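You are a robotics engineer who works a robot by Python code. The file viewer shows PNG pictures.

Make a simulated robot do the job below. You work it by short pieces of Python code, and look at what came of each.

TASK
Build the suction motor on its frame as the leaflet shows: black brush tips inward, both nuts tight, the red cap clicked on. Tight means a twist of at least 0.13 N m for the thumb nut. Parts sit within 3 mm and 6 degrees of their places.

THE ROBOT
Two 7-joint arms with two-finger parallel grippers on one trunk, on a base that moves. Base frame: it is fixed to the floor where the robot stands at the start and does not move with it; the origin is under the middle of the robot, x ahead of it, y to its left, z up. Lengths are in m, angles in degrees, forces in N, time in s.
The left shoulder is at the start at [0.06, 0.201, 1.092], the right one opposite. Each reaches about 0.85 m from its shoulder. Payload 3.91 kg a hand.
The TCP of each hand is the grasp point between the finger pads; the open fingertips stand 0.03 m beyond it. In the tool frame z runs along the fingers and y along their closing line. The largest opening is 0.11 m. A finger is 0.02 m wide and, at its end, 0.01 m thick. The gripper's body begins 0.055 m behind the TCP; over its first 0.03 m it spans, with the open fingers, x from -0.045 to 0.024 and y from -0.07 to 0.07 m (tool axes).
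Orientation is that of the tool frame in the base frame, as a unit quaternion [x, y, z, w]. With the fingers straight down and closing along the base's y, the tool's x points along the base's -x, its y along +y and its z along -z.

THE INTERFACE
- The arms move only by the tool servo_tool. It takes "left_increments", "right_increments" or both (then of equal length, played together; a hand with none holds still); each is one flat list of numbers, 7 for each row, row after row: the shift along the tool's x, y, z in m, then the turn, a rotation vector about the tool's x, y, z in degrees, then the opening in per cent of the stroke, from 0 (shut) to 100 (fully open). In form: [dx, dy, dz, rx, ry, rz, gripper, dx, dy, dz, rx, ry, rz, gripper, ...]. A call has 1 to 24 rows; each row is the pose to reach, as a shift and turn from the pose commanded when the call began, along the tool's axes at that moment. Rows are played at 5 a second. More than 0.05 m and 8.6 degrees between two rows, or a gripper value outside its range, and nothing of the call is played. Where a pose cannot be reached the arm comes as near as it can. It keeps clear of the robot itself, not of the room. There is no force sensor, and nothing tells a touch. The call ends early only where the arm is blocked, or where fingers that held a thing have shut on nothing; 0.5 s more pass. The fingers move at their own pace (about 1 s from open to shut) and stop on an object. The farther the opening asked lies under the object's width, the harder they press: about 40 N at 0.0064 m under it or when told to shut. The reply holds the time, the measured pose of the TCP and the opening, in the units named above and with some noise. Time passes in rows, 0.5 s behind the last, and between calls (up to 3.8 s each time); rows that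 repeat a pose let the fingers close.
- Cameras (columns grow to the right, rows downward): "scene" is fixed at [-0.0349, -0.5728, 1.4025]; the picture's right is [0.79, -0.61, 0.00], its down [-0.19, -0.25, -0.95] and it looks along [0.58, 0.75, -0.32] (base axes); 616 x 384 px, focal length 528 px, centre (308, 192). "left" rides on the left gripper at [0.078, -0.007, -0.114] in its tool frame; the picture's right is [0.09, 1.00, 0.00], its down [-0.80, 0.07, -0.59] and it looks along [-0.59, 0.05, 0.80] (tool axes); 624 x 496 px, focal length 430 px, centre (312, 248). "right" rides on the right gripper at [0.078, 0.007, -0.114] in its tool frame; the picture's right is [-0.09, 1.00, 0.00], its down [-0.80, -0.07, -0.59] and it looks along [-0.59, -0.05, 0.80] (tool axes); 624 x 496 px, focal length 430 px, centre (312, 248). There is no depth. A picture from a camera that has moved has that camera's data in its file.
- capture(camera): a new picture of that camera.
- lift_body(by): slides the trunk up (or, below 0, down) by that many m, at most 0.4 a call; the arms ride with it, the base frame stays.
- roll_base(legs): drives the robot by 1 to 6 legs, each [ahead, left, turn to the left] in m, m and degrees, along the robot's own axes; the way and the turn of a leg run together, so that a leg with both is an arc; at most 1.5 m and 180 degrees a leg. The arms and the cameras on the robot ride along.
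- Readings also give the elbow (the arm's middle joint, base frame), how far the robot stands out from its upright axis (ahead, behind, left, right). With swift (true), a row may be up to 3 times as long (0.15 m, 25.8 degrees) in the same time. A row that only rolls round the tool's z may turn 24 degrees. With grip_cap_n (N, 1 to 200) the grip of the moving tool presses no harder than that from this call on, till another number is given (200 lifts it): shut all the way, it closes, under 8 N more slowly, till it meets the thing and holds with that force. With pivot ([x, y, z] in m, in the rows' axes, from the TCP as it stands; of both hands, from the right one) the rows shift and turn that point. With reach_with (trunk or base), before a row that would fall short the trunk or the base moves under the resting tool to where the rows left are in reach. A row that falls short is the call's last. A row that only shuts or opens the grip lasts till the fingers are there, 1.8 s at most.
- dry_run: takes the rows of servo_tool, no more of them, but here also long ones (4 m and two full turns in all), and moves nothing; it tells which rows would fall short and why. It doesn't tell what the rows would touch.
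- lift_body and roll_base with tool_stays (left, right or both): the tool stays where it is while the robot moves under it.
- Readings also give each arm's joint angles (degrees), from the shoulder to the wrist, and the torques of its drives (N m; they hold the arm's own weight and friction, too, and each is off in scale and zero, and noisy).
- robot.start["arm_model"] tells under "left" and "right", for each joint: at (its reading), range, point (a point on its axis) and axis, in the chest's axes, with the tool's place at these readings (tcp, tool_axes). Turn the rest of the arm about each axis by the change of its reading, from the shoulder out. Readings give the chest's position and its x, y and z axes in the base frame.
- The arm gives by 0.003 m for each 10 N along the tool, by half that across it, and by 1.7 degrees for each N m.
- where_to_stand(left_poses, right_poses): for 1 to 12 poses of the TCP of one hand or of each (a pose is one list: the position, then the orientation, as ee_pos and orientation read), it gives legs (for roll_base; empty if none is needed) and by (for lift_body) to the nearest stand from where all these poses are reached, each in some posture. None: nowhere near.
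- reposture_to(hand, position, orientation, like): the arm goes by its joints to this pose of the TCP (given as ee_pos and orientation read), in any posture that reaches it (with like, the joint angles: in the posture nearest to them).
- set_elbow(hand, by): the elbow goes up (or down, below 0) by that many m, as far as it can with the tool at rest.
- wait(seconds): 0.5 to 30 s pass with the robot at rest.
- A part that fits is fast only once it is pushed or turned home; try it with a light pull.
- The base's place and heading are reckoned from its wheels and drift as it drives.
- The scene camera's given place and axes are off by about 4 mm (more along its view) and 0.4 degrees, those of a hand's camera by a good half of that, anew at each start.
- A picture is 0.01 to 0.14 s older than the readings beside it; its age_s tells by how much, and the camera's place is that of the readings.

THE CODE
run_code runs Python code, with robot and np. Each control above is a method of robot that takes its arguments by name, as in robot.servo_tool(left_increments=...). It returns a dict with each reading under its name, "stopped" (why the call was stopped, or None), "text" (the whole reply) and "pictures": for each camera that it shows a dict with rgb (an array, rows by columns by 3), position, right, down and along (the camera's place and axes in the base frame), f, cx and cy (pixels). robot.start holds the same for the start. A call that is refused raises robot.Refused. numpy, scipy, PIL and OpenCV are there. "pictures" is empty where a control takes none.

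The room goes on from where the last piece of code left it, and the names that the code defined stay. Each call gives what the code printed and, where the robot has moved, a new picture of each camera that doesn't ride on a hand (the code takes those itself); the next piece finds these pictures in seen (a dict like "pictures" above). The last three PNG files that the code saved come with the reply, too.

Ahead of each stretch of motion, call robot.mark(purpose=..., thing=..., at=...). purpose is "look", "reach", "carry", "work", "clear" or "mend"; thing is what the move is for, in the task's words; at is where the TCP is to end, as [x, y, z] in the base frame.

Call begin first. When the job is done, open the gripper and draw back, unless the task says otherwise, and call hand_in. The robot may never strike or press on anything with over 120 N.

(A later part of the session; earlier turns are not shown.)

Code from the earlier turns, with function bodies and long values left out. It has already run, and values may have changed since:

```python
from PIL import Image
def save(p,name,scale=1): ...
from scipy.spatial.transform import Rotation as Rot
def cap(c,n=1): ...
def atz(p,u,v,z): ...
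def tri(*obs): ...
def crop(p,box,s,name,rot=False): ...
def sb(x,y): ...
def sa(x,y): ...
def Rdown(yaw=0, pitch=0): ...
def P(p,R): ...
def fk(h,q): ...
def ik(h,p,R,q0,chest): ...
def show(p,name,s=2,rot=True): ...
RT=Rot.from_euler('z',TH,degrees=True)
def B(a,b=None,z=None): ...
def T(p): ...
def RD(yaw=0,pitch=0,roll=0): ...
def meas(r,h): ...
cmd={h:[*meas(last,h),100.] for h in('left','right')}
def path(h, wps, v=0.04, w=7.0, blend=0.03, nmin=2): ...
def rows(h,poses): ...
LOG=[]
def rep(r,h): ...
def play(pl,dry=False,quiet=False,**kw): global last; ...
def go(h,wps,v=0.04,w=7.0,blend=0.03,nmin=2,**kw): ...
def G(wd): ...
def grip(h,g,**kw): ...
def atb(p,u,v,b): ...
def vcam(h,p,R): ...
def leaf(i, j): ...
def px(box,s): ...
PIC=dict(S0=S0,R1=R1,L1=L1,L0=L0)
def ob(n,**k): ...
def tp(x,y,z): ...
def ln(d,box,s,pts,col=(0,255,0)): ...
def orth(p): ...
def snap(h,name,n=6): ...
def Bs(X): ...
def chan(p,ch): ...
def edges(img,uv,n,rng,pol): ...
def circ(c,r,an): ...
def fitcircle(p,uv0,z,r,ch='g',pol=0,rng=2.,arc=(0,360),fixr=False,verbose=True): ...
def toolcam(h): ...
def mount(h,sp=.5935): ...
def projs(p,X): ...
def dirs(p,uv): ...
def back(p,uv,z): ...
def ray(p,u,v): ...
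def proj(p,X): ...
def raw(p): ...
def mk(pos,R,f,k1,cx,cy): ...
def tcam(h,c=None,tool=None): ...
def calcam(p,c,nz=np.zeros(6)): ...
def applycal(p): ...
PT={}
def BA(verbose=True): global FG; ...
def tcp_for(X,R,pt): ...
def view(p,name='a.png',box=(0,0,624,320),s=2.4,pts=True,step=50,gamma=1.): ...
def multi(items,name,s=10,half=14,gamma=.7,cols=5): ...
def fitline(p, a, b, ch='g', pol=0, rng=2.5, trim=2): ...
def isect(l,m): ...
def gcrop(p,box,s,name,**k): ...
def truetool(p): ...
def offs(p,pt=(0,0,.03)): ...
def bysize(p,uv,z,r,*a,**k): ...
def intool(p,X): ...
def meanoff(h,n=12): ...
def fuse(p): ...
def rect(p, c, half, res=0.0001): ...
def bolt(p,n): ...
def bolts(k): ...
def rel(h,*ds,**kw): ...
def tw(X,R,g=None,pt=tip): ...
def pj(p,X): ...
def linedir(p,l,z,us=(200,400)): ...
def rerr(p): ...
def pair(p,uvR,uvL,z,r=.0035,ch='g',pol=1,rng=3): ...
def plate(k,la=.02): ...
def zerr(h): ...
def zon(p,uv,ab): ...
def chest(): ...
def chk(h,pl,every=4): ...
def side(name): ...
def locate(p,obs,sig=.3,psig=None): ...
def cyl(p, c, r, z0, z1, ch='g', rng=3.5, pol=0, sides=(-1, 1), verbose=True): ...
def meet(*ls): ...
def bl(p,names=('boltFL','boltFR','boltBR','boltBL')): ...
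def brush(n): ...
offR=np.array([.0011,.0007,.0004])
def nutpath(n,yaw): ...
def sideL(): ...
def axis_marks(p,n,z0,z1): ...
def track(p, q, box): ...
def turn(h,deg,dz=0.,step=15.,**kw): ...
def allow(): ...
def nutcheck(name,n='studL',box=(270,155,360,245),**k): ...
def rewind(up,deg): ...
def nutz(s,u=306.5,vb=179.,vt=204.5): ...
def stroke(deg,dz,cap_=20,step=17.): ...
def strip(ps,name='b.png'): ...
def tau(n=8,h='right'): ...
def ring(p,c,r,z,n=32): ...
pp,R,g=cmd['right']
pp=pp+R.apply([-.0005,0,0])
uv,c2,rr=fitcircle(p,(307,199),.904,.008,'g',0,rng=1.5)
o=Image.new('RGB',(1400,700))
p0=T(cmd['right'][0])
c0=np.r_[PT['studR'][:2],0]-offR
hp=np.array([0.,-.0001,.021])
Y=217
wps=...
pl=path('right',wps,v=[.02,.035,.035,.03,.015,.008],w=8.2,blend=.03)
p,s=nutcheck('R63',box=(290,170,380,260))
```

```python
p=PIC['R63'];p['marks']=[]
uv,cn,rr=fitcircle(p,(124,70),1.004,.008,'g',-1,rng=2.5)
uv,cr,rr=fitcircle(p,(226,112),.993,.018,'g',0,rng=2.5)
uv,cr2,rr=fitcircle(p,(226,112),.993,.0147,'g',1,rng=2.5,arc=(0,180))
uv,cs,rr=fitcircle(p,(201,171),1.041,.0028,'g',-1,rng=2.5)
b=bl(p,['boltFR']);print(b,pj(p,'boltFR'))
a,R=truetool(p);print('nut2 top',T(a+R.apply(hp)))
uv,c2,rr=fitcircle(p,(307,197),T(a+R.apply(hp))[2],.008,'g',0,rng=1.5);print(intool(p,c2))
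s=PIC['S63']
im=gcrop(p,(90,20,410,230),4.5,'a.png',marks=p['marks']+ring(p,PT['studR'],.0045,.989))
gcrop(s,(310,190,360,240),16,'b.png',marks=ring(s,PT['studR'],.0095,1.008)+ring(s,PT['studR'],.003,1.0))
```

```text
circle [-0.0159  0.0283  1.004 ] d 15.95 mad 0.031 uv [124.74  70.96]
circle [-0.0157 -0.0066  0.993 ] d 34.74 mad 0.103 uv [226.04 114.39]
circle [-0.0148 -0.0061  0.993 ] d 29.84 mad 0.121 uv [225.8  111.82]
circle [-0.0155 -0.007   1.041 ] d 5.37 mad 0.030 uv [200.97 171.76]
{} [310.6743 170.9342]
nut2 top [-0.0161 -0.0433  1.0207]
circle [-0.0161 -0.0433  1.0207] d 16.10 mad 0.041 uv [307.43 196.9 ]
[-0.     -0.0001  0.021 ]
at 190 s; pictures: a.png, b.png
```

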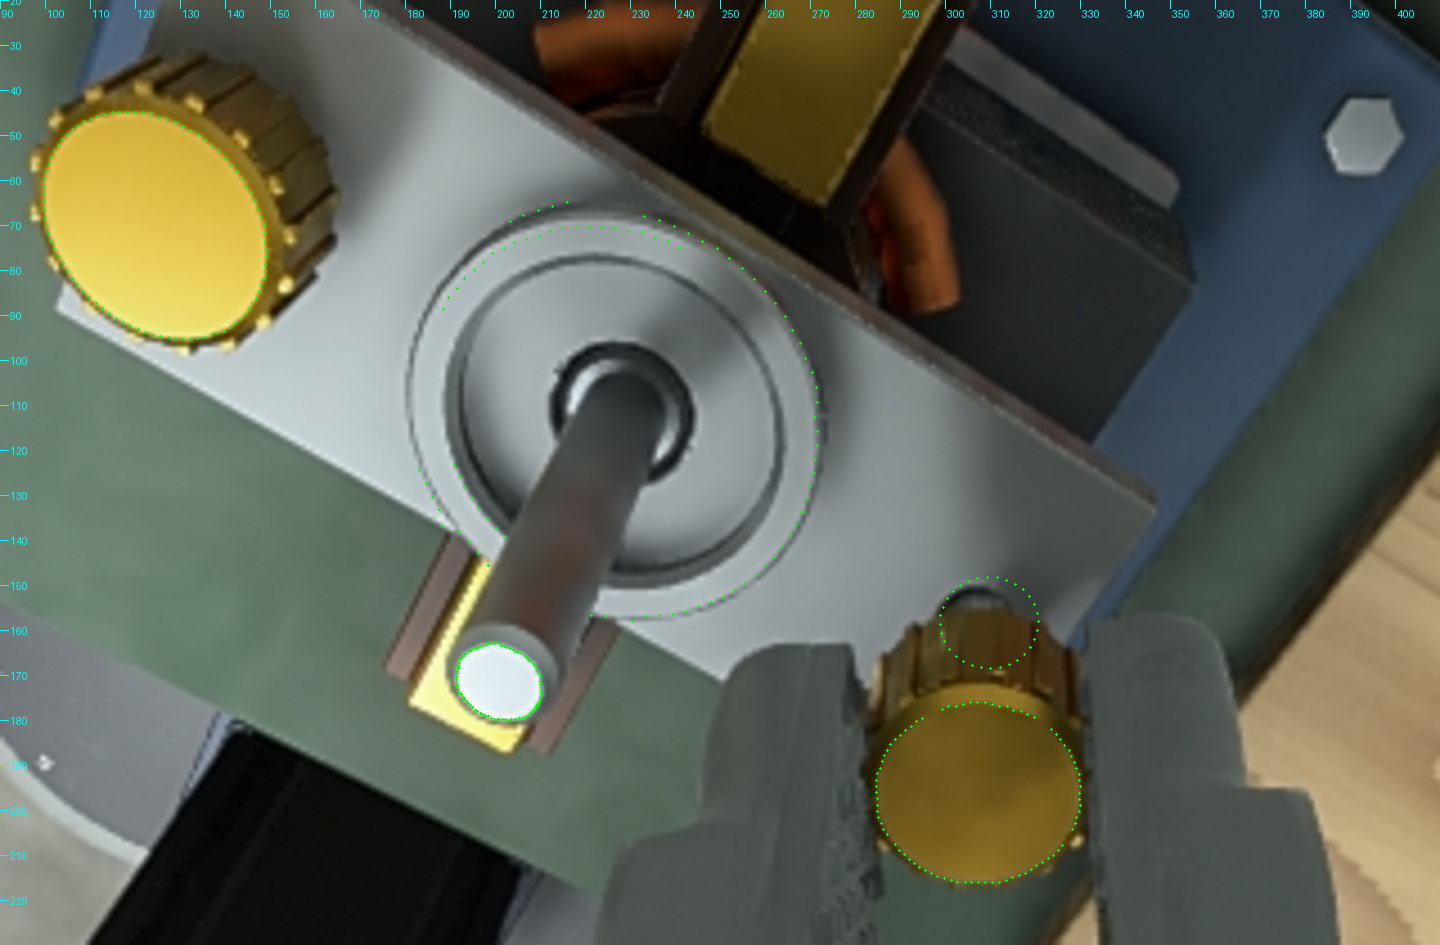

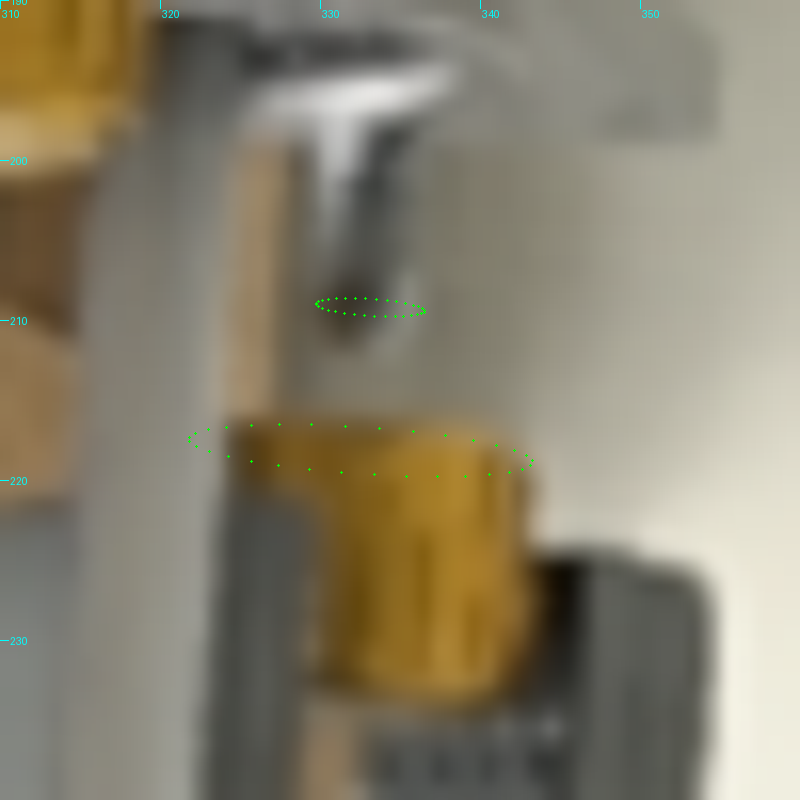

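```python
rel('right',[0.0002,0,-.0148],v=.004)
p,s=nutcheck('R64',box=(290,170,380,260));PIC['S64']=s
a,R=truetool(p);uv,c2,rr=fitcircle(p,(307,197),T(a+R.apply(hp))[2],.008,'g',0,rng=1.5);print(intool(p,c2),offs(p,hp))
for h,c,r in LOG[-29:]: print(r['time'],T(c[0]).round(4),T(r['right_ee_pos']).round(4),r['right_joint angles'][6],r['right_joint torques'][1],r['right_joint torques'][3],r['right_width'])
```

```text
right t 191.6 at [-0.0166 -0.0444  1.0283] err mm [-0.1  0.2  1.2] rot [ 0.14 -0.09  0.06] w 0.017 stop None
   q [-5.2, 35.4, 31.8, 100.0, -37.7, 66.7, -162.5] tau [-2.94, -14.28, 3.0, -5.01, -0.58, 0.03, -0.07] chest 1.0927
R64 cam in meas tool [ 0.0797  0.0066 -0.1132] [-0.04 -0.04 -0.05] in cmd tool [ 0.0795  0.0065 -0.1146] [ 0.02  0.11 -0.11]
circle [-0.0159 -0.0438  1.0069] d 16.05 mad 0.040 uv [307.42 196.68]
[ 0.0001 -0.0001  0.021 ] [0.0006 0.0007 0.0008]
114.1 [-0.0779 -0.2093  0.9536] [-0.0775 -0.2085  0.9549] -103.2 -12.69 -3.71 0.0357
115.3 [-0.0779 -0.2087  0.9246] [-0.0772 -0.2093  0.9244] -98.8 -13.06 -3.34 0.0331
116.7 [-0.0779 -0.2087  0.9255] [-0.0777 -0.2096  0.9251] -99.0 -13.65 -2.91 0.0171
120.9 [-0.0164  0.0276  1.0417] [-0.0153  0.0265  1.0415] -155.9 -17.94 -4.46 0.0171
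122.1 [-0.0169  0.0282  1.0337] [-0.0168  0.0276  1.0335] -155.4 -16.75 -4.66 0.0171
122.9 [-0.0169  0.0282  1.0315] [-0.0173  0.0277  1.0312] -155.3 -16.95 -4.36 0.0171
124.0 [-0.0165  0.0282  1.0245] [-0.0163  0.0279  1.0288] -155.2 -12.23 -3.16 0.0171
126.6 [-0.0165  0.0282  1.0255] [-0.0164  0.0278  1.0283] -20.2 -13.49 -4.69 0.0171
129.5 [-0.0165  0.0282  1.0255] [-0.0159  0.0288  1.0275] 144.3 -12.76 -5.25 0.0171
134.8 [-0.0165  0.0282  1.0277] [-0.0165  0.0278  1.0288] -159.4 -17.05 -4.5 0.0245
138.9 [-0.0165  0.0282  1.0265] [-0.0154  0.0274  1.0272] 28.9 -14.51 -5.6 0.0169
141.6 [-0.0165  0.0282  1.0257] [-0.0151  0.0275  1.0267] 164.0 -14.08 -5.96 0.0169
147.0 [-0.0165  0.0282  1.0265] [-0.0156  0.0284  1.0271] -160.9 -16.85 -4.4 0.0241
152.6 [-0.0165  0.0282  1.0248] [-0.0155  0.0273  1.0245] 162.7 -15.21 -6.02 0.017
157.9 [-0.0165  0.0282  1.0257] [-0.0153  0.0288  1.0263] -160.9 -17.38 -4.34 0.0245
162.2 [-0.0165  0.0282  1.0242] [-0.0165  0.027   1.0262] 53.3 -14.57 -6.91 0.0173
165.0 [-0.0165  0.0282  1.0242] [-0.014   0.0287  1.024 ] 162.7 -15.95 -4.24 0.017
169.8 [-0.0165  0.0282  1.0249] [-0.0157  0.0264  1.0255] -97.2 -16.63 -4.89 0.0239
172.4 [-0.0165  0.0282  1.0242] [-0.016   0.0279  1.0248] -16.3 -16.25 -5.55 0.0173
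173.5 [-0.0165  0.0282  1.0242] [-0.0161  0.0275  1.0248] 13.5 -14.8 -5.42 0.0173
175.0 [-0.0165  0.0282  1.0242] [-0.0162  0.0276  1.0248] 42.8 -16.73 -5.11 0.0166
176.0 [-0.0165  0.0282  1.0242] [-0.0174  0.0259  1.0247] 43.3 -15.06 -5.53 0.0246
180.3 [ 0.06   -0.2464  0.9484] [ 0.0596 -0.2485  0.9486] -8.7 -16.31 -4.88 0.0325
181.3 [ 0.0608 -0.2446  0.9248] [ 0.0608 -0.2457  0.9245] -8.5 -17.68 -4.22 0.0325
182.2 [ 0.0594 -0.245   0.9248] [ 0.06   -0.2448  0.9256] -8.4 -16.61 -4.61 0.0325
183.6 [ 0.0599 -0.2448  0.9248] [ 0.0612 -0.2455  0.9258] -8.7 -17.09 -4.54 0.017
189.0 [-0.0108 -0.0712  1.0653] [-0.0099 -0.0706  1.0663] -148.0 -14.44 -4.9 0.017
190.3 [-0.0167 -0.0446  1.0419] [-0.0163 -0.0439  1.0422] -163.1 -15.71 -4.8 0.017
191.6 [-0.0165 -0.0446  1.0271] [-0.0166 -0.0444  1.0283] -162.5 -14.28 -5.01 0.017
at 192 s; pictures: scene, a.png
```

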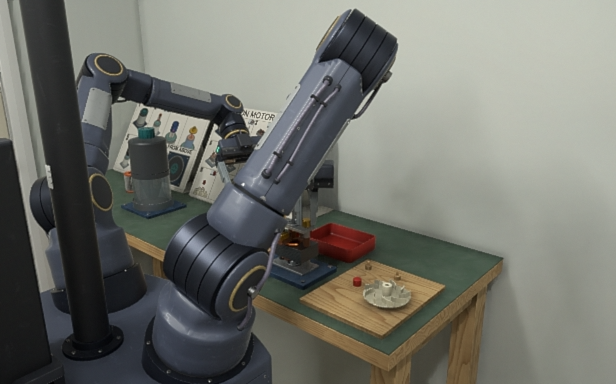

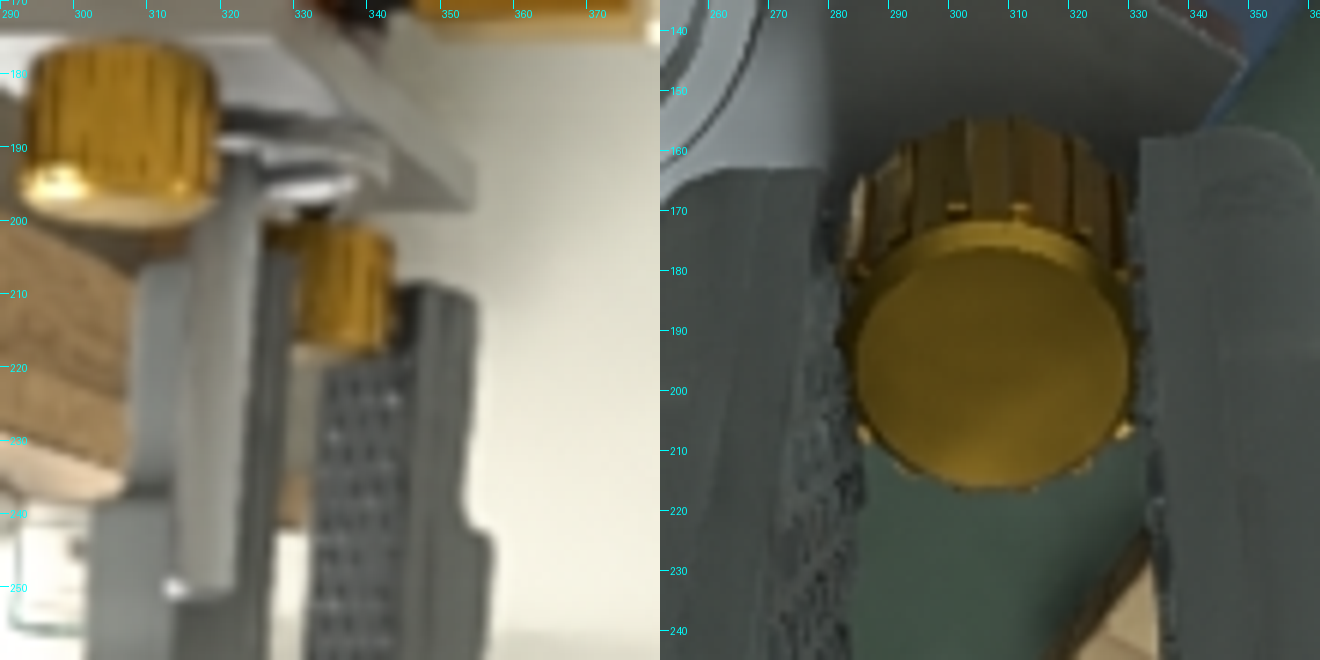

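```python
robot.mark(purpose='work',thing='second thumb nut',at=B(np.r_[T(cmd['right'][0])[:2],1.0245]).tolist())
turn('right',370,dz=-.0013,step=16.)
p,s=nutcheck('R65',box=(290,170,380,260));PIC['S65']=s
allow();strip(['R62','R63','R64','R65'])
```

```text
right t 196.7 at [-0.016  -0.0449  1.0271] err mm [ 0.5 -0.2  1.3] rot [0.1  0.13 0.33] w 0.017 stop None
   q [-65.0, 43.7, -53.1, 100.0, 17.3, 58.7, 161.5] tau [-2.57, -10.71, -3.65, -5.1, -0.26, -0.38, 0.01] chest 1.0927
R65 cam in meas tool [ 0.0784  0.0038 -0.1135] [-0.01 -0.04  0.02] in cmd tool [ 0.0789  0.0041 -0.1147] [ 0.14 -0.11 -0.31]
["right joints allow a turn about the tool's z of: [50.0, -360.0]"]
at 197 s; pictures: scene, a.png, b.png
```

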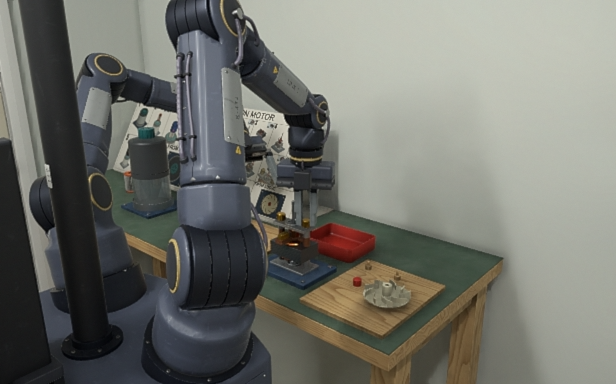

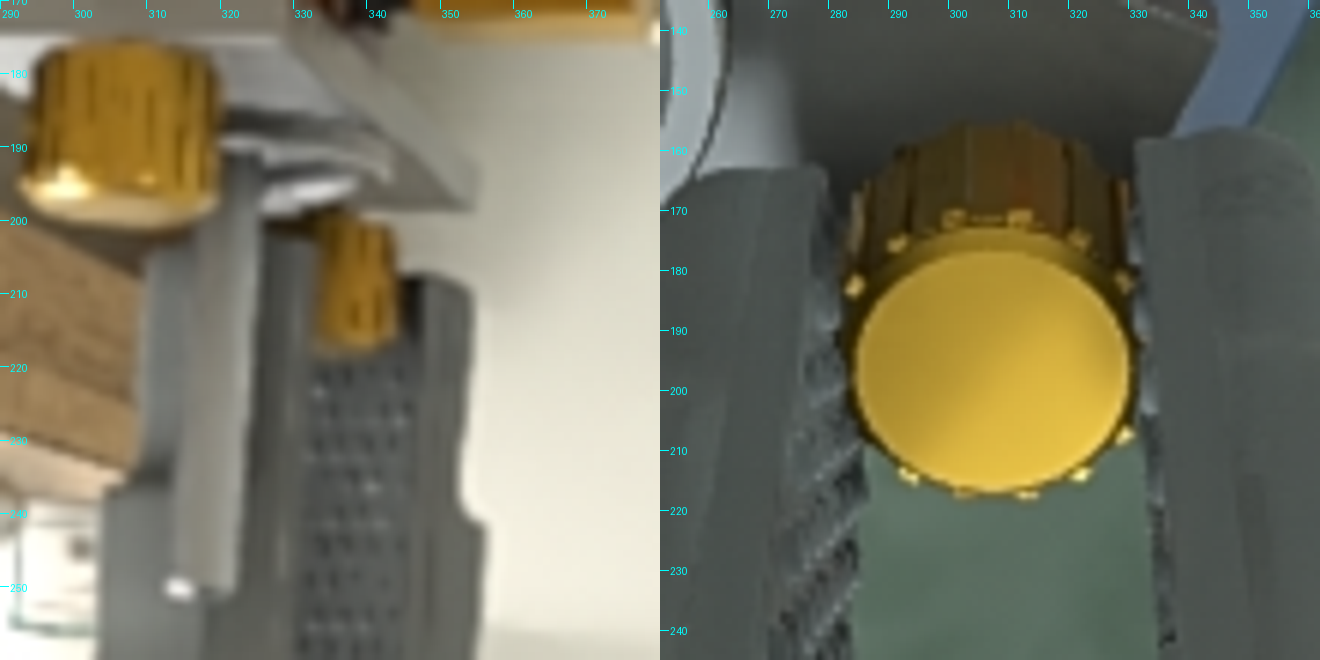

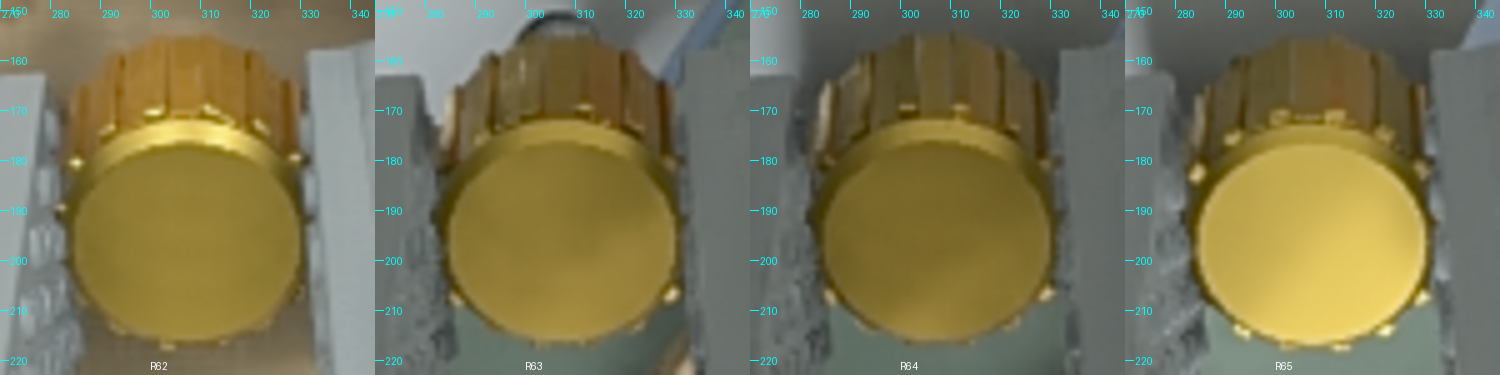

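```python
def nutz2(s,vt=218.,vb=199.5):
    d=track(PIC['S64'],s,(268,85,350,128));d2=track(PIC['S64'],s,(280,160,325,200));v=[]
    for vv,u in((vb,339.5),(vt,338.5)):
        col=chan(s,'yel')[int(vv)-6:int(vv)+7,int(u)-2:int(u)+3].mean(1);g=np.abs(np.diff(col));i=g.argmax();w=g[max(i-1,0):i+2];v.append(round(float(int(vv)-6+.5+(w*np.arange(max(i-1,0),max(i-1,0)+len(w))).sum()/w.sum()-d2[1]),2))
    print('nut2 edges',v,d,d2)
nutz2(PIC['S64']);nutz2(PIC['S65'])
rewind(.0016,370)
p,s=nutcheck('R66',box=(290,170,380,260));PIC['S66']=s;nutz2(s)
stroke(370,-.0018)
p,s=nutcheck('R67',box=(290,170,380,260));PIC['S67']=s;nutz2(s)
strip(['R64','R65','R66','R67'])
```

```text
nut2 edges [200.54, 217.49] [ 0. -0.] [0. 0.]
nut2 edges [199.53, 216.55] [0.52 0.17] [0.41 0.05]
right t 202.1 at [-0.0163 -0.0455  1.0292] err mm [ 0.2 -0.9  1.8] rot [0.09 0.14 0.31] w 0.0232 stop None
   q [-4.8, 35.5, 32.2, 100.0, -37.9, 66.9, -162.7] tau [-4.38, -14.89, 5.53, -4.77, 0.11, 0.09, -0.06] chest 1.0921
R66 cam in meas tool [ 0.0798  0.0072 -0.1124] [ 0.12 -0.11 -0.03] in cmd tool [ 0.0796  0.008  -0.1141] [ 0.27 -0.17 -0.35]
nut2 edges [199.54, 216.51] [-0.42 -0.04] [-0.36 -0.01]
right t 207.9 at [-0.0161 -0.045   1.0263] err mm [ 0.4 -0.4  0.7] rot [0.16 0.49 0.44] w 0.0171 stop None
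   q [-64.9, 43.7, -53.1, 99.8, 17.5, 59.1, 161.4] tau [-2.68, -11.08, -3.62, -5.46, -0.15, -0.55, 0.01] chest 1.0924
R67 cam in meas tool [ 0.0786  0.0052 -0.1142] [0.06 0.06 0.17] in cmd tool [ 0.0795  0.0059 -0.1144] [ 0.42 -0.3  -0.27]
nut2 edges [198.43, 215.6] [0.62 0.14] [0.52 0.  ]
at 208 s; pictures: scene, a.png, b.png
```

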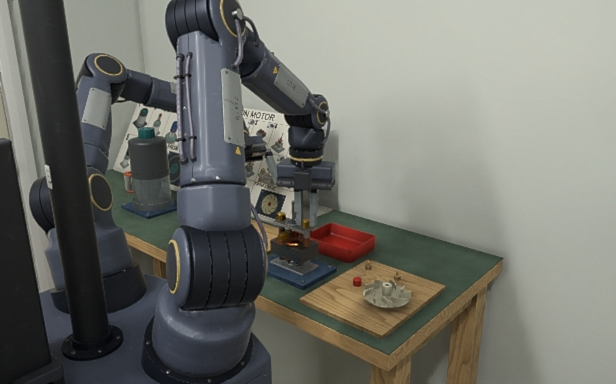

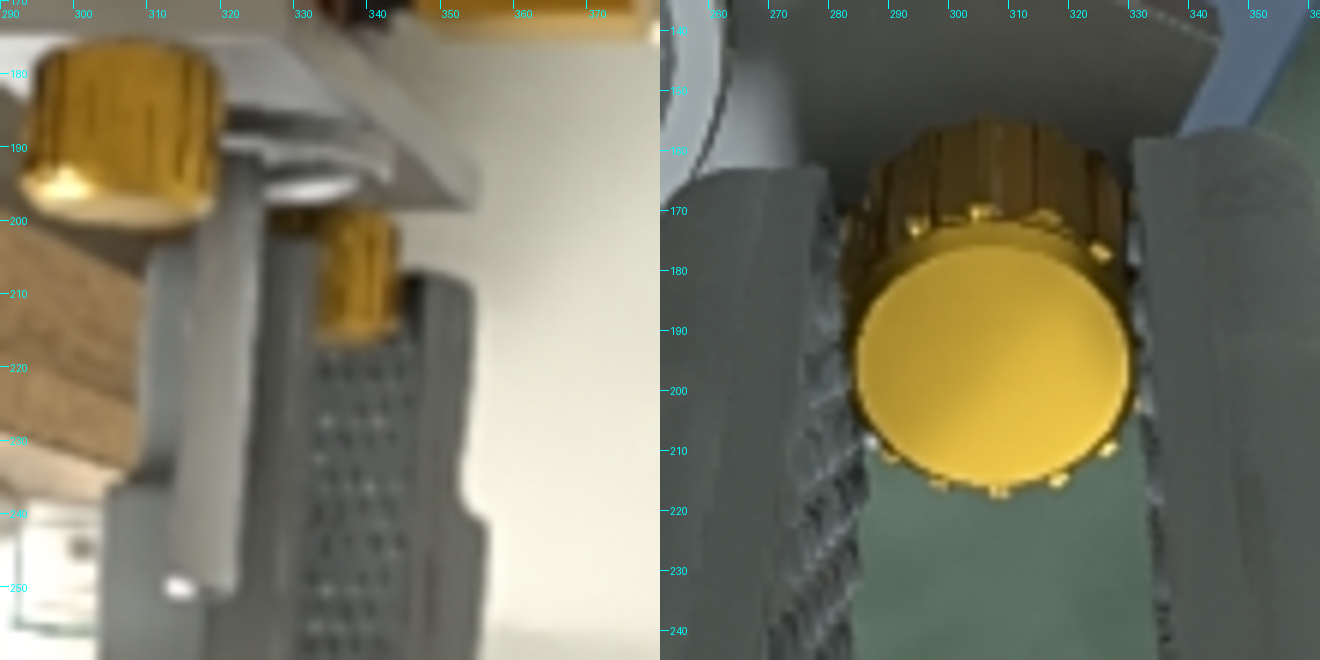

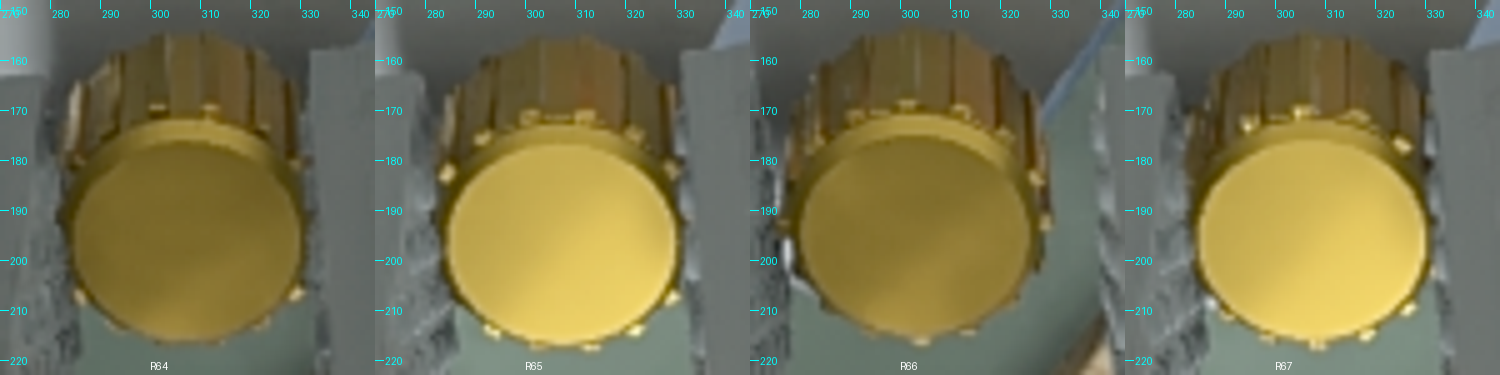

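```python
rewind(.0006,370)
p,s=nutcheck('R68',box=(290,170,380,260));PIC['S68']=s;nutz2(s)
stroke(370,-.0016)
p,s=nutcheck('R69',box=(290,170,380,260));PIC['S69']=s;nutz2(s)
strip(['R66','R67','R68','R69'])
```

```text
right t 213.1 at [-0.0154 -0.0452  1.0274] err mm [ 1.1 -0.6  1.2] rot [0.   0.   0.16] w 0.0238 stop None
   q [-5.1, 35.6, 31.9, 100.1, -38.1, 66.6, -162.2] tau [-4.52, -16.1, 5.0, -4.48, -0.05, -0.04, 0.01] chest 1.0906
R68 cam in meas tool [ 0.079   0.0052 -0.1126] [-0.03 -0.01  0.03] in cmd tool [ 0.0796  0.0061 -0.1138] [-0.03 -0.01 -0.13]
nut2 edges [198.54, 215.55] [-0.35 -0.19] [-0.32 -0.14]
right t 218.9 at [-0.0165 -0.0435  1.0262] err mm [-0.   1.1  1.6] rot [ 0.08  0.24 -0.4 ] w 0.017 stop None
   q [-64.9, 43.7, -53.0, 100.1, 17.4, 58.6, 162.1] tau [-2.21, -12.0, -3.52, -5.99, -0.29, -0.58, 0.04] chest 1.0931
R69 cam in meas tool [ 0.0783  0.0067 -0.1131] [ 0.08  0.03 -0.03] in cmd tool [ 0.079   0.0066 -0.1144] [ 0.26 -0.15  0.37]
nut2 edges [197.43, 214.58] [0.37 0.07] [ 0.33 -0.08]
at 219 s; pictures: scene, a.png, b.png
```

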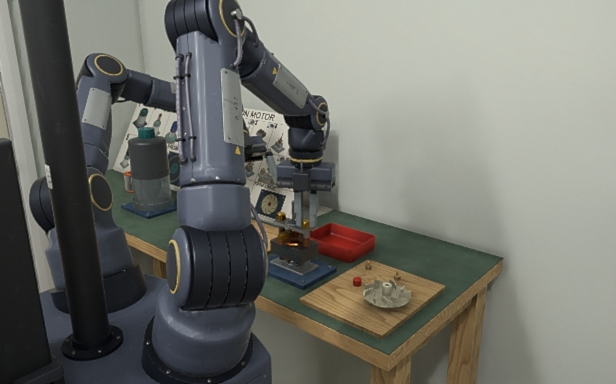

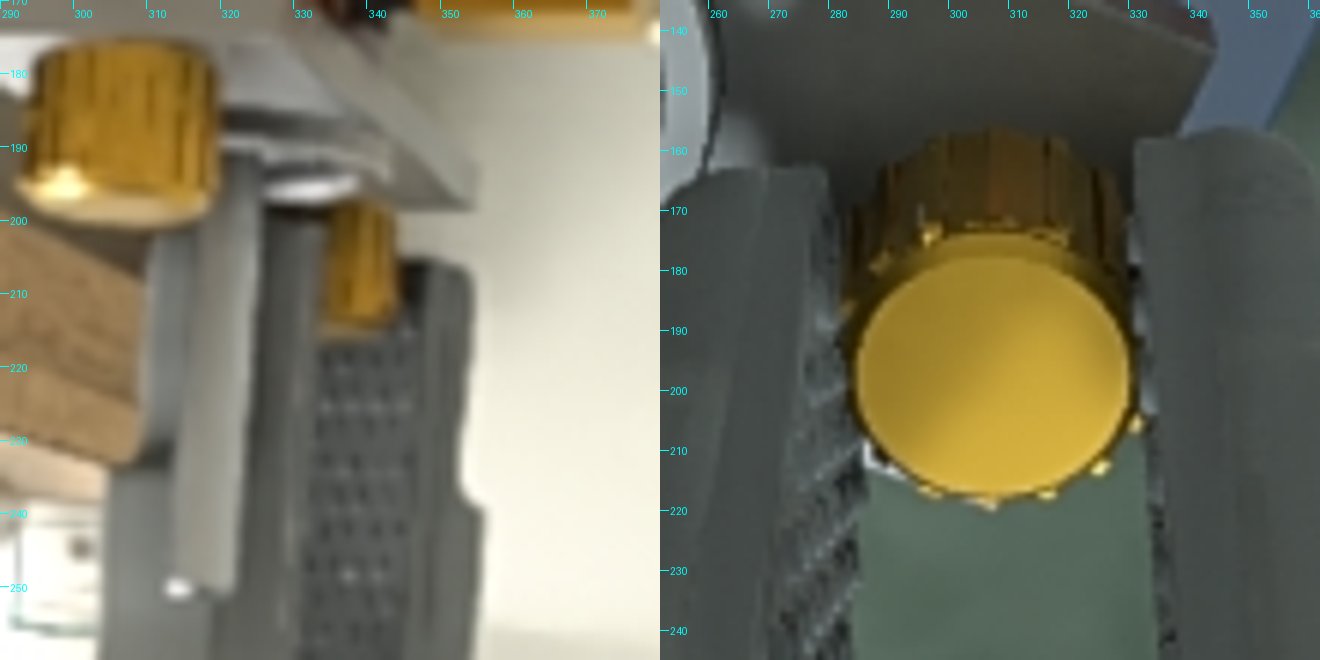

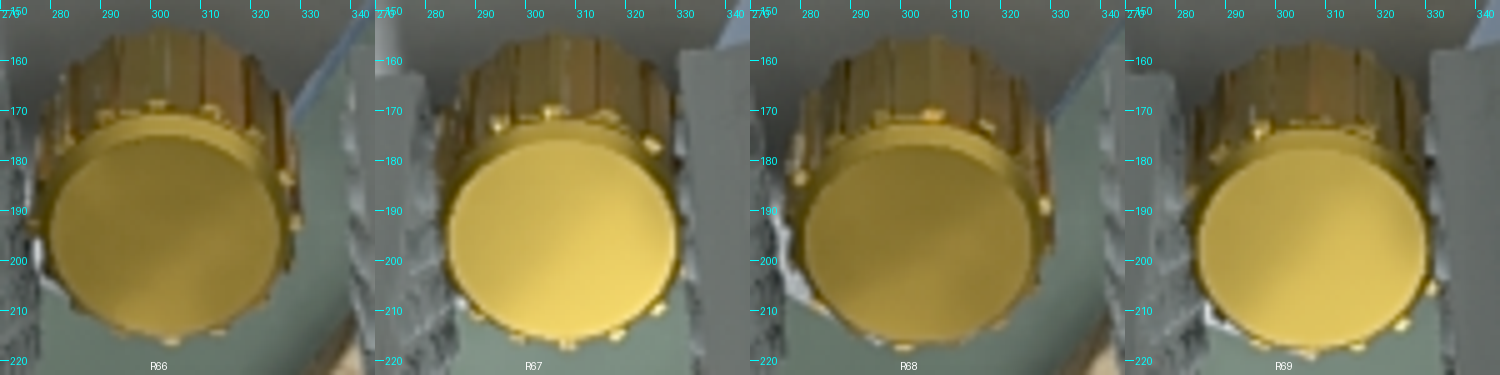

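```python
rewind(.0008,370)
p,s=nutcheck('R70',box=(290,170,380,260));PIC['S70']=s;nutz2(s)
pp,R,g=cmd['right'];pl=[(pp,R,0)];pp=pp+[0,0,-.0012]
ang=np.r_[7,np.linspace(7,360,20)[1:],374,383,390]
pl+=[(pp,R*Rot.from_rotvec([0,0,x],degrees=True),0) for x in ang];print(len(pl))
play({'right':pl},grip_cap_n=38)
p,s=nutcheck('R71',box=(290,170,380,260));PIC['S71']=s;nutz2(s);allow()
strip(['R68','R69','R70','R71'])
```

```text
right t 224.3 at [-0.0153 -0.0444  1.0257] err mm [1.2 0.2 0.3] rot [0.11 0.03 0.06] w 0.024 stop None
   q [-4.7, 35.8, 32.2, 100.1, -38.4, 66.5, -162.2] tau [-4.3, -16.1, 5.18, -4.49, -0.05, -0.04, -0.02] chest 1.093
R70 cam in meas tool [ 0.0788  0.0065 -0.1139] [0.05 0.03 0.01] in cmd tool [ 0.0797  0.0072 -0.1143] [ 0.15  0.08 -0.05]
nut2 edges [197.58, 213.54] [-0.37 -0.2 ] [-0.31 -0.14]
24
right t 229.9 at [-0.0166 -0.0438  1.0255] err mm [-0.2  0.8  1.3] rot [0.35 0.1  0.54] w 0.0166 stop None
   q [-72.3, 53.7, -68.6, 100.3, 33.3, 63.7, 168.2] tau [-2.1, -12.66, -5.86, -4.45, -0.23, -0.1, 0.28] chest 1.092
R71 cam in meas tool [ 0.0789  0.0053 -0.1124] [0.   0.01 0.06] in cmd tool [ 0.079   0.0044 -0.1136] [ 0.36 -0.05 -0.48]
nut2 edges [196.56, 213.59] [0.38 0.15] [0.2  0.02]
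["right joints allow a turn about the tool's z of: [30.0, -360.0]"]
at 230 s; pictures: scene, a.png, b.png
```

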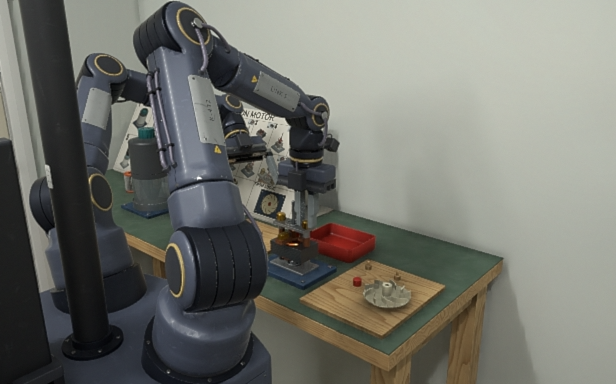

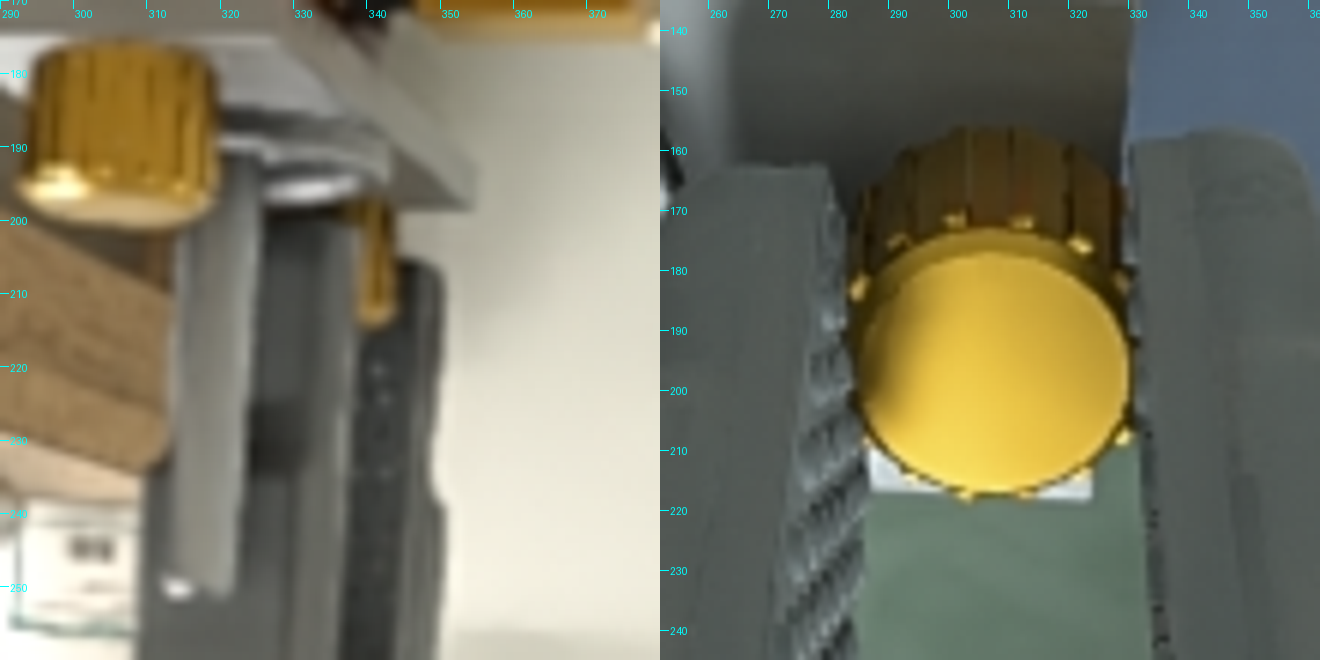

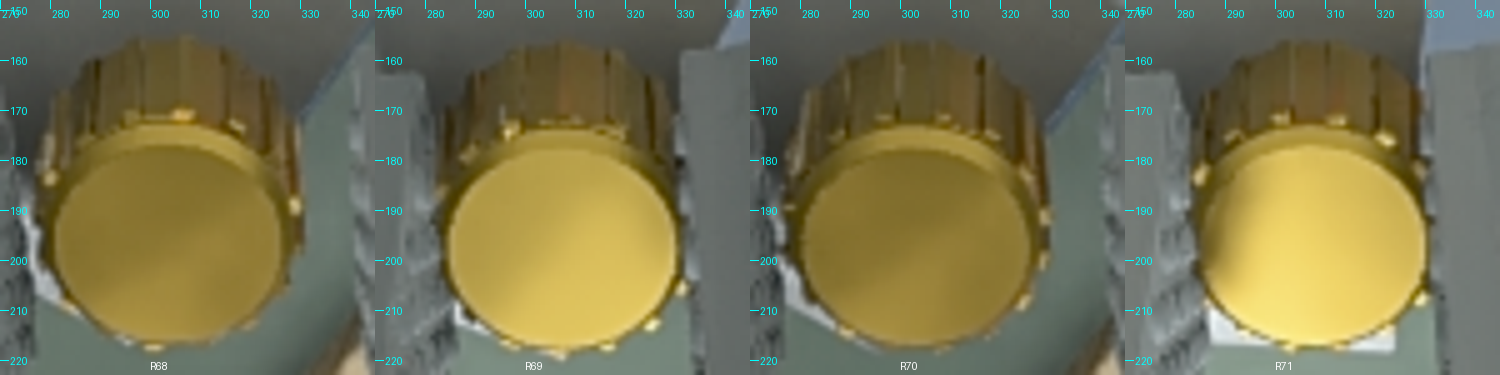

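```python
print(robot.start['arm_model']['right']['range'])
p0=T(cmd['right'][0])
Rf=RD(0);hf=np.array([0,0,.019]);Xf=PT['fan']-offR
robot.mark(purpose='clear',thing='second thumb nut',at=B(tcp_for(Xf+[0,0,.05],Rf,hf)).tolist())
play({'right':[(cmd['right'][0]+[0,0,.0008],cmd['right'][1],0),(cmd['right'][0]+[0,0,.0008],cmd['right'][1],G(.024))]})
wps=[(p0+[0,0,.03],RD(-170),G(.024)),tw([-.014,-.10,1.035],RD(-130),G(.026)),tw(Xf+[0,0.01,.09],RD(-25),G(.032),pt=hf),tw(Xf+[0,0,.05],Rf,G(.032),pt=hf)]
pl=path('right',wps,v=[.015,.03,.04,.02],w=8.4,blend=.015);print(len(pl));chk('right',pl,3)
```

```text
[[-129.0, 129.0], [-84.0, 118.0], [-147.0, 147.0], [2.0, 152.0], [-164.0, 164.0], [-115.0, 115.0], [-172.0, 172.0]]
right t 230.9 at [-0.0148 -0.045   1.0258] err mm [ 1.6 -0.4  0.8] rot [ 0.23  0.11 -0.04] w 0.0244 stop None
   q [-72.6, 54.5, -69.7, 100.0, 34.3, 64.4, 168.0] tau [-3.58, -13.03, -4.58, -4.66, 0.02, 0.03, -0.01] chest 1.0919
24
0 [-0.0165 -0.0446  1.0322] [-73.  54. -70. 100.  33.  65. 168.] 0.0 [-0.3  -0.02  1.37]
3 [-0.0157 -0.0612  1.0574] [-73.  49. -70.  99.  27.  67. 156.] 0.0 [-0.3  -0.05  1.39]
6 [-0.0142 -0.0943  1.0633] [-69.  41. -66. 100.  19.  65. 133.] 0.0 [-0.3  -0.09  1.4 ]
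9 [-0.0127 -0.1251  1.0582] [-63.  36. -61. 102.  12.  62. 110.] 0.0 [-0.29 -0.13  1.41]
12 [-0.0112 -0.1548  1.0501] [-56.  31. -55. 103.   6.  59.  87.] 0.0 [-0.28 -0.16  1.41]
15 [-0.0098 -0.1844  1.0421] [-49.  28. -50. 104.   1.  58.  62.] 0.0 [-0.27 -0.19  1.41]
18 [-0.0083 -0.2142  1.034 ] [-41.  25. -45. 105.  -3.  56.  37.] 0.0 [-0.27 -0.22  1.41]
21 [-0.0076 -0.2332  1.0097] [-32.  25. -39. 106.  -6.  52.  12.] 0.0 [-0.25 -0.23  1.41]
23 [-0.0076 -0.2381  0.9902] [-28.  27. -35. 107.  -7.  49.  -0.] 0.0 [-0.24 -0.24  1.4 ]
at 231 s; pictures: scene
```

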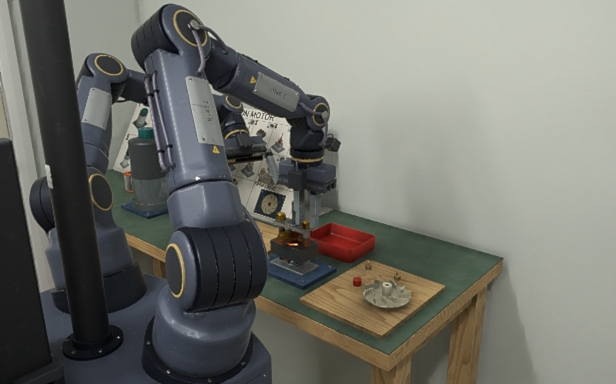

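```python
play({'right':pl})
p=fuse(snap('right','R72'));s=sideL();PIC['S72']=s
view(p,'a.png',pts=False);view(s,'b.png',pts=False)
print(pj(s,'bearB'),pj(p,'fan'),pj(p,'cap'))
hb=np.array([0,0,.0245]);offL=np.array([0,-.0012,.0005]);Xb=PT['bearB']-offL;Rb=RD(-90)
wps=[tw([-.02,.155,1.0],RD(-98,18),G(.06),pt=hb),tw(Xb+[0,0,.06],Rb,G(.042),pt=hb),tw(Xb+[0,0,.022],Rb,G(.04),pt=hb)]
plL=path('left',wps,v=[.03,.025,.015],w=7,blend=.025);print(len(plL));chk('left',plL,2);play({'left':plL},dry=True)
```

```text
right t 236.2 at [-0.0084 -0.2382  0.9912] err mm [-0.9 -0.2  1. ] rot [0.01 0.11 0.04] w 0.0303 stop None
   q [-29.9, 27.3, -38.1, 107.3, -4.6, 48.9, -1.8] tau [-3.6, -10.49, 0.81, -4.87, 0.09, 0.1, -0.05] chest 1.0923
R72 cam in meas tool [ 0.0759  0.0078 -0.1128] [-0.   -0.08 -0.04] in cmd tool [ 0.0765  0.0075 -0.114 ] [-0.01  0.03 -0.08]
[162.9976 -26.9723] [308.9295 143.9943] [468.4036 137.6242]
12
0 [0.039  0.1829 1.043 ] [  34.   42.   38.   81.   -0.   80. -107.] 0.0 [-0.19  0.4   1.29]
2 [0.0149 0.1744 1.0348] [ 31.  33.  36.  93.  -5.  69. -99.] 0.0 [-0.22  0.39  1.33]
4 [-0.0121  0.1644  1.0246] [ 25.  25.  33. 104. -12.  59. -87.] 0.0 [-0.25  0.36  1.36]
6 [-0.0391  0.1515  1.0076] [ 15.  22.  28. 112. -24.  53. -67.] 0.0 [-0.25  0.34  1.38]
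8 [-0.0655  0.1372  0.9819] [  3.  24.  23. 119. -37.  52. -45.] 0.0 [-0.24  0.31  1.38]
10 [-0.0695  0.1349  0.953 ] [  2.  28.  21. 121. -41.  47. -41.] 0.0 [-0.22  0.31  1.37]
11 [-0.0695  0.1349  0.946 ] [  2.  29.  20. 121. -42.  46. -40.] 0.0 [-0.21  0.31  1.37]
every row is in reach
at 236 s; pictures: scene, a.png, b.png
```

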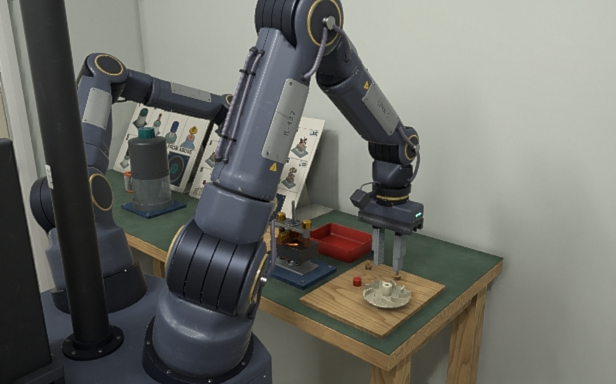

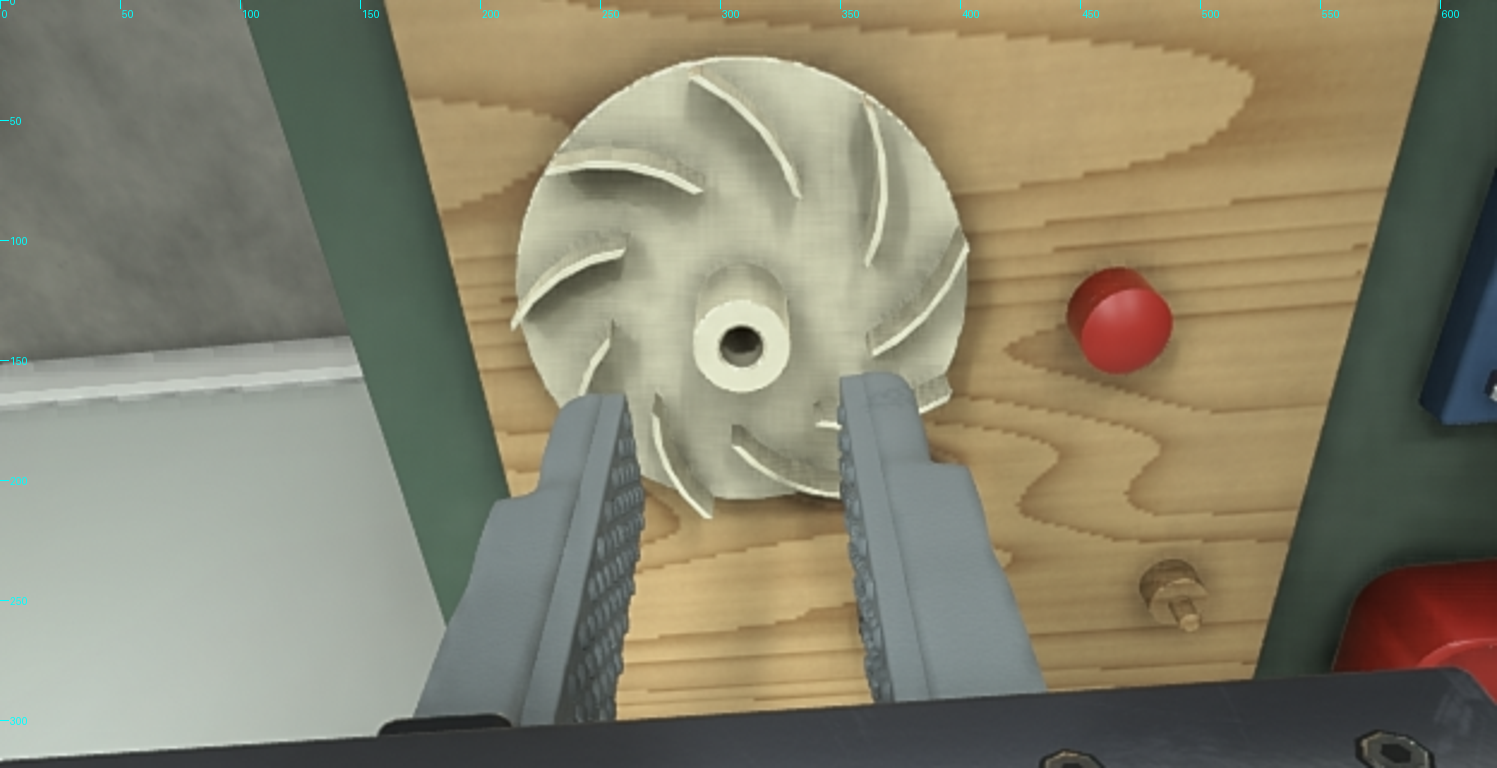

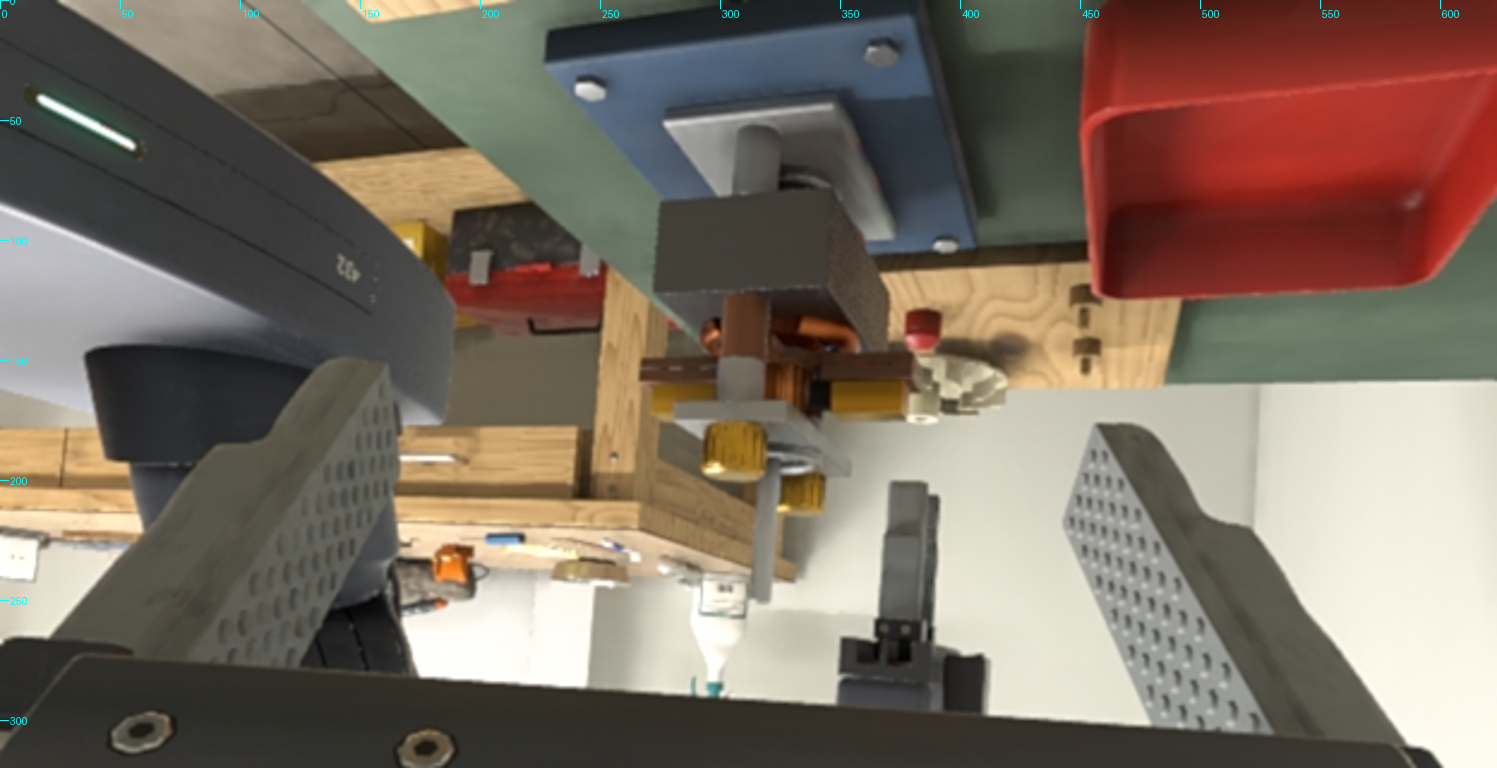

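```python
robot.mark(purpose='reach',thing='upper bearing',at=B(tcp_for(Xb,Rb,hb)).tolist())
play({'left':plL})
p=fuse(snap('left','L73'));print(pj(p,'bearB'),offs(p))
uv,c=bysize(p,pj(p,'bearB'),.900,.01025,'red',-1,rng=4);print(uv,c,back(p,np.array([uv]),.900),intool(p,c))
view(p,'a.png',pts=False);gcrop(p,(255,115,375,225),8,'b.png',marks=p['marks'][-90:])
```

```text
left t 238.9 at [-0.0691  0.1338  0.9447] err mm [ 0.4 -1.1 -1.3] rot [0.18 0.15 0.02] w 0.0399 stop None
   q [0.4, 29.1, 18.7, 120.9, -41.2, 45.7, -40.3] tau [-4.1, -9.26, 2.62, -3.37, 0.15, -0.09, 0.09] chest 1.0923
L73 cam in meas tool [ 0.0766 -0.0066 -0.1145] [ 0.2  -0.12 -0.04] in cmd tool [ 0.0751 -0.0059 -0.1135] [ 0.35  0.06 -0.06]
[309.4216 168.5491] [ 0.0001 -0.0014 -0.0004]
(np.float64(309.75303495670823), np.float64(168.21570411436176)) [-0.0694  0.1342  0.9007] [[-0.0694  0.1339  0.9   ]] [0.0007 0.0001 0.0449]
at 239 s; pictures: scene, a.png, b.png
```

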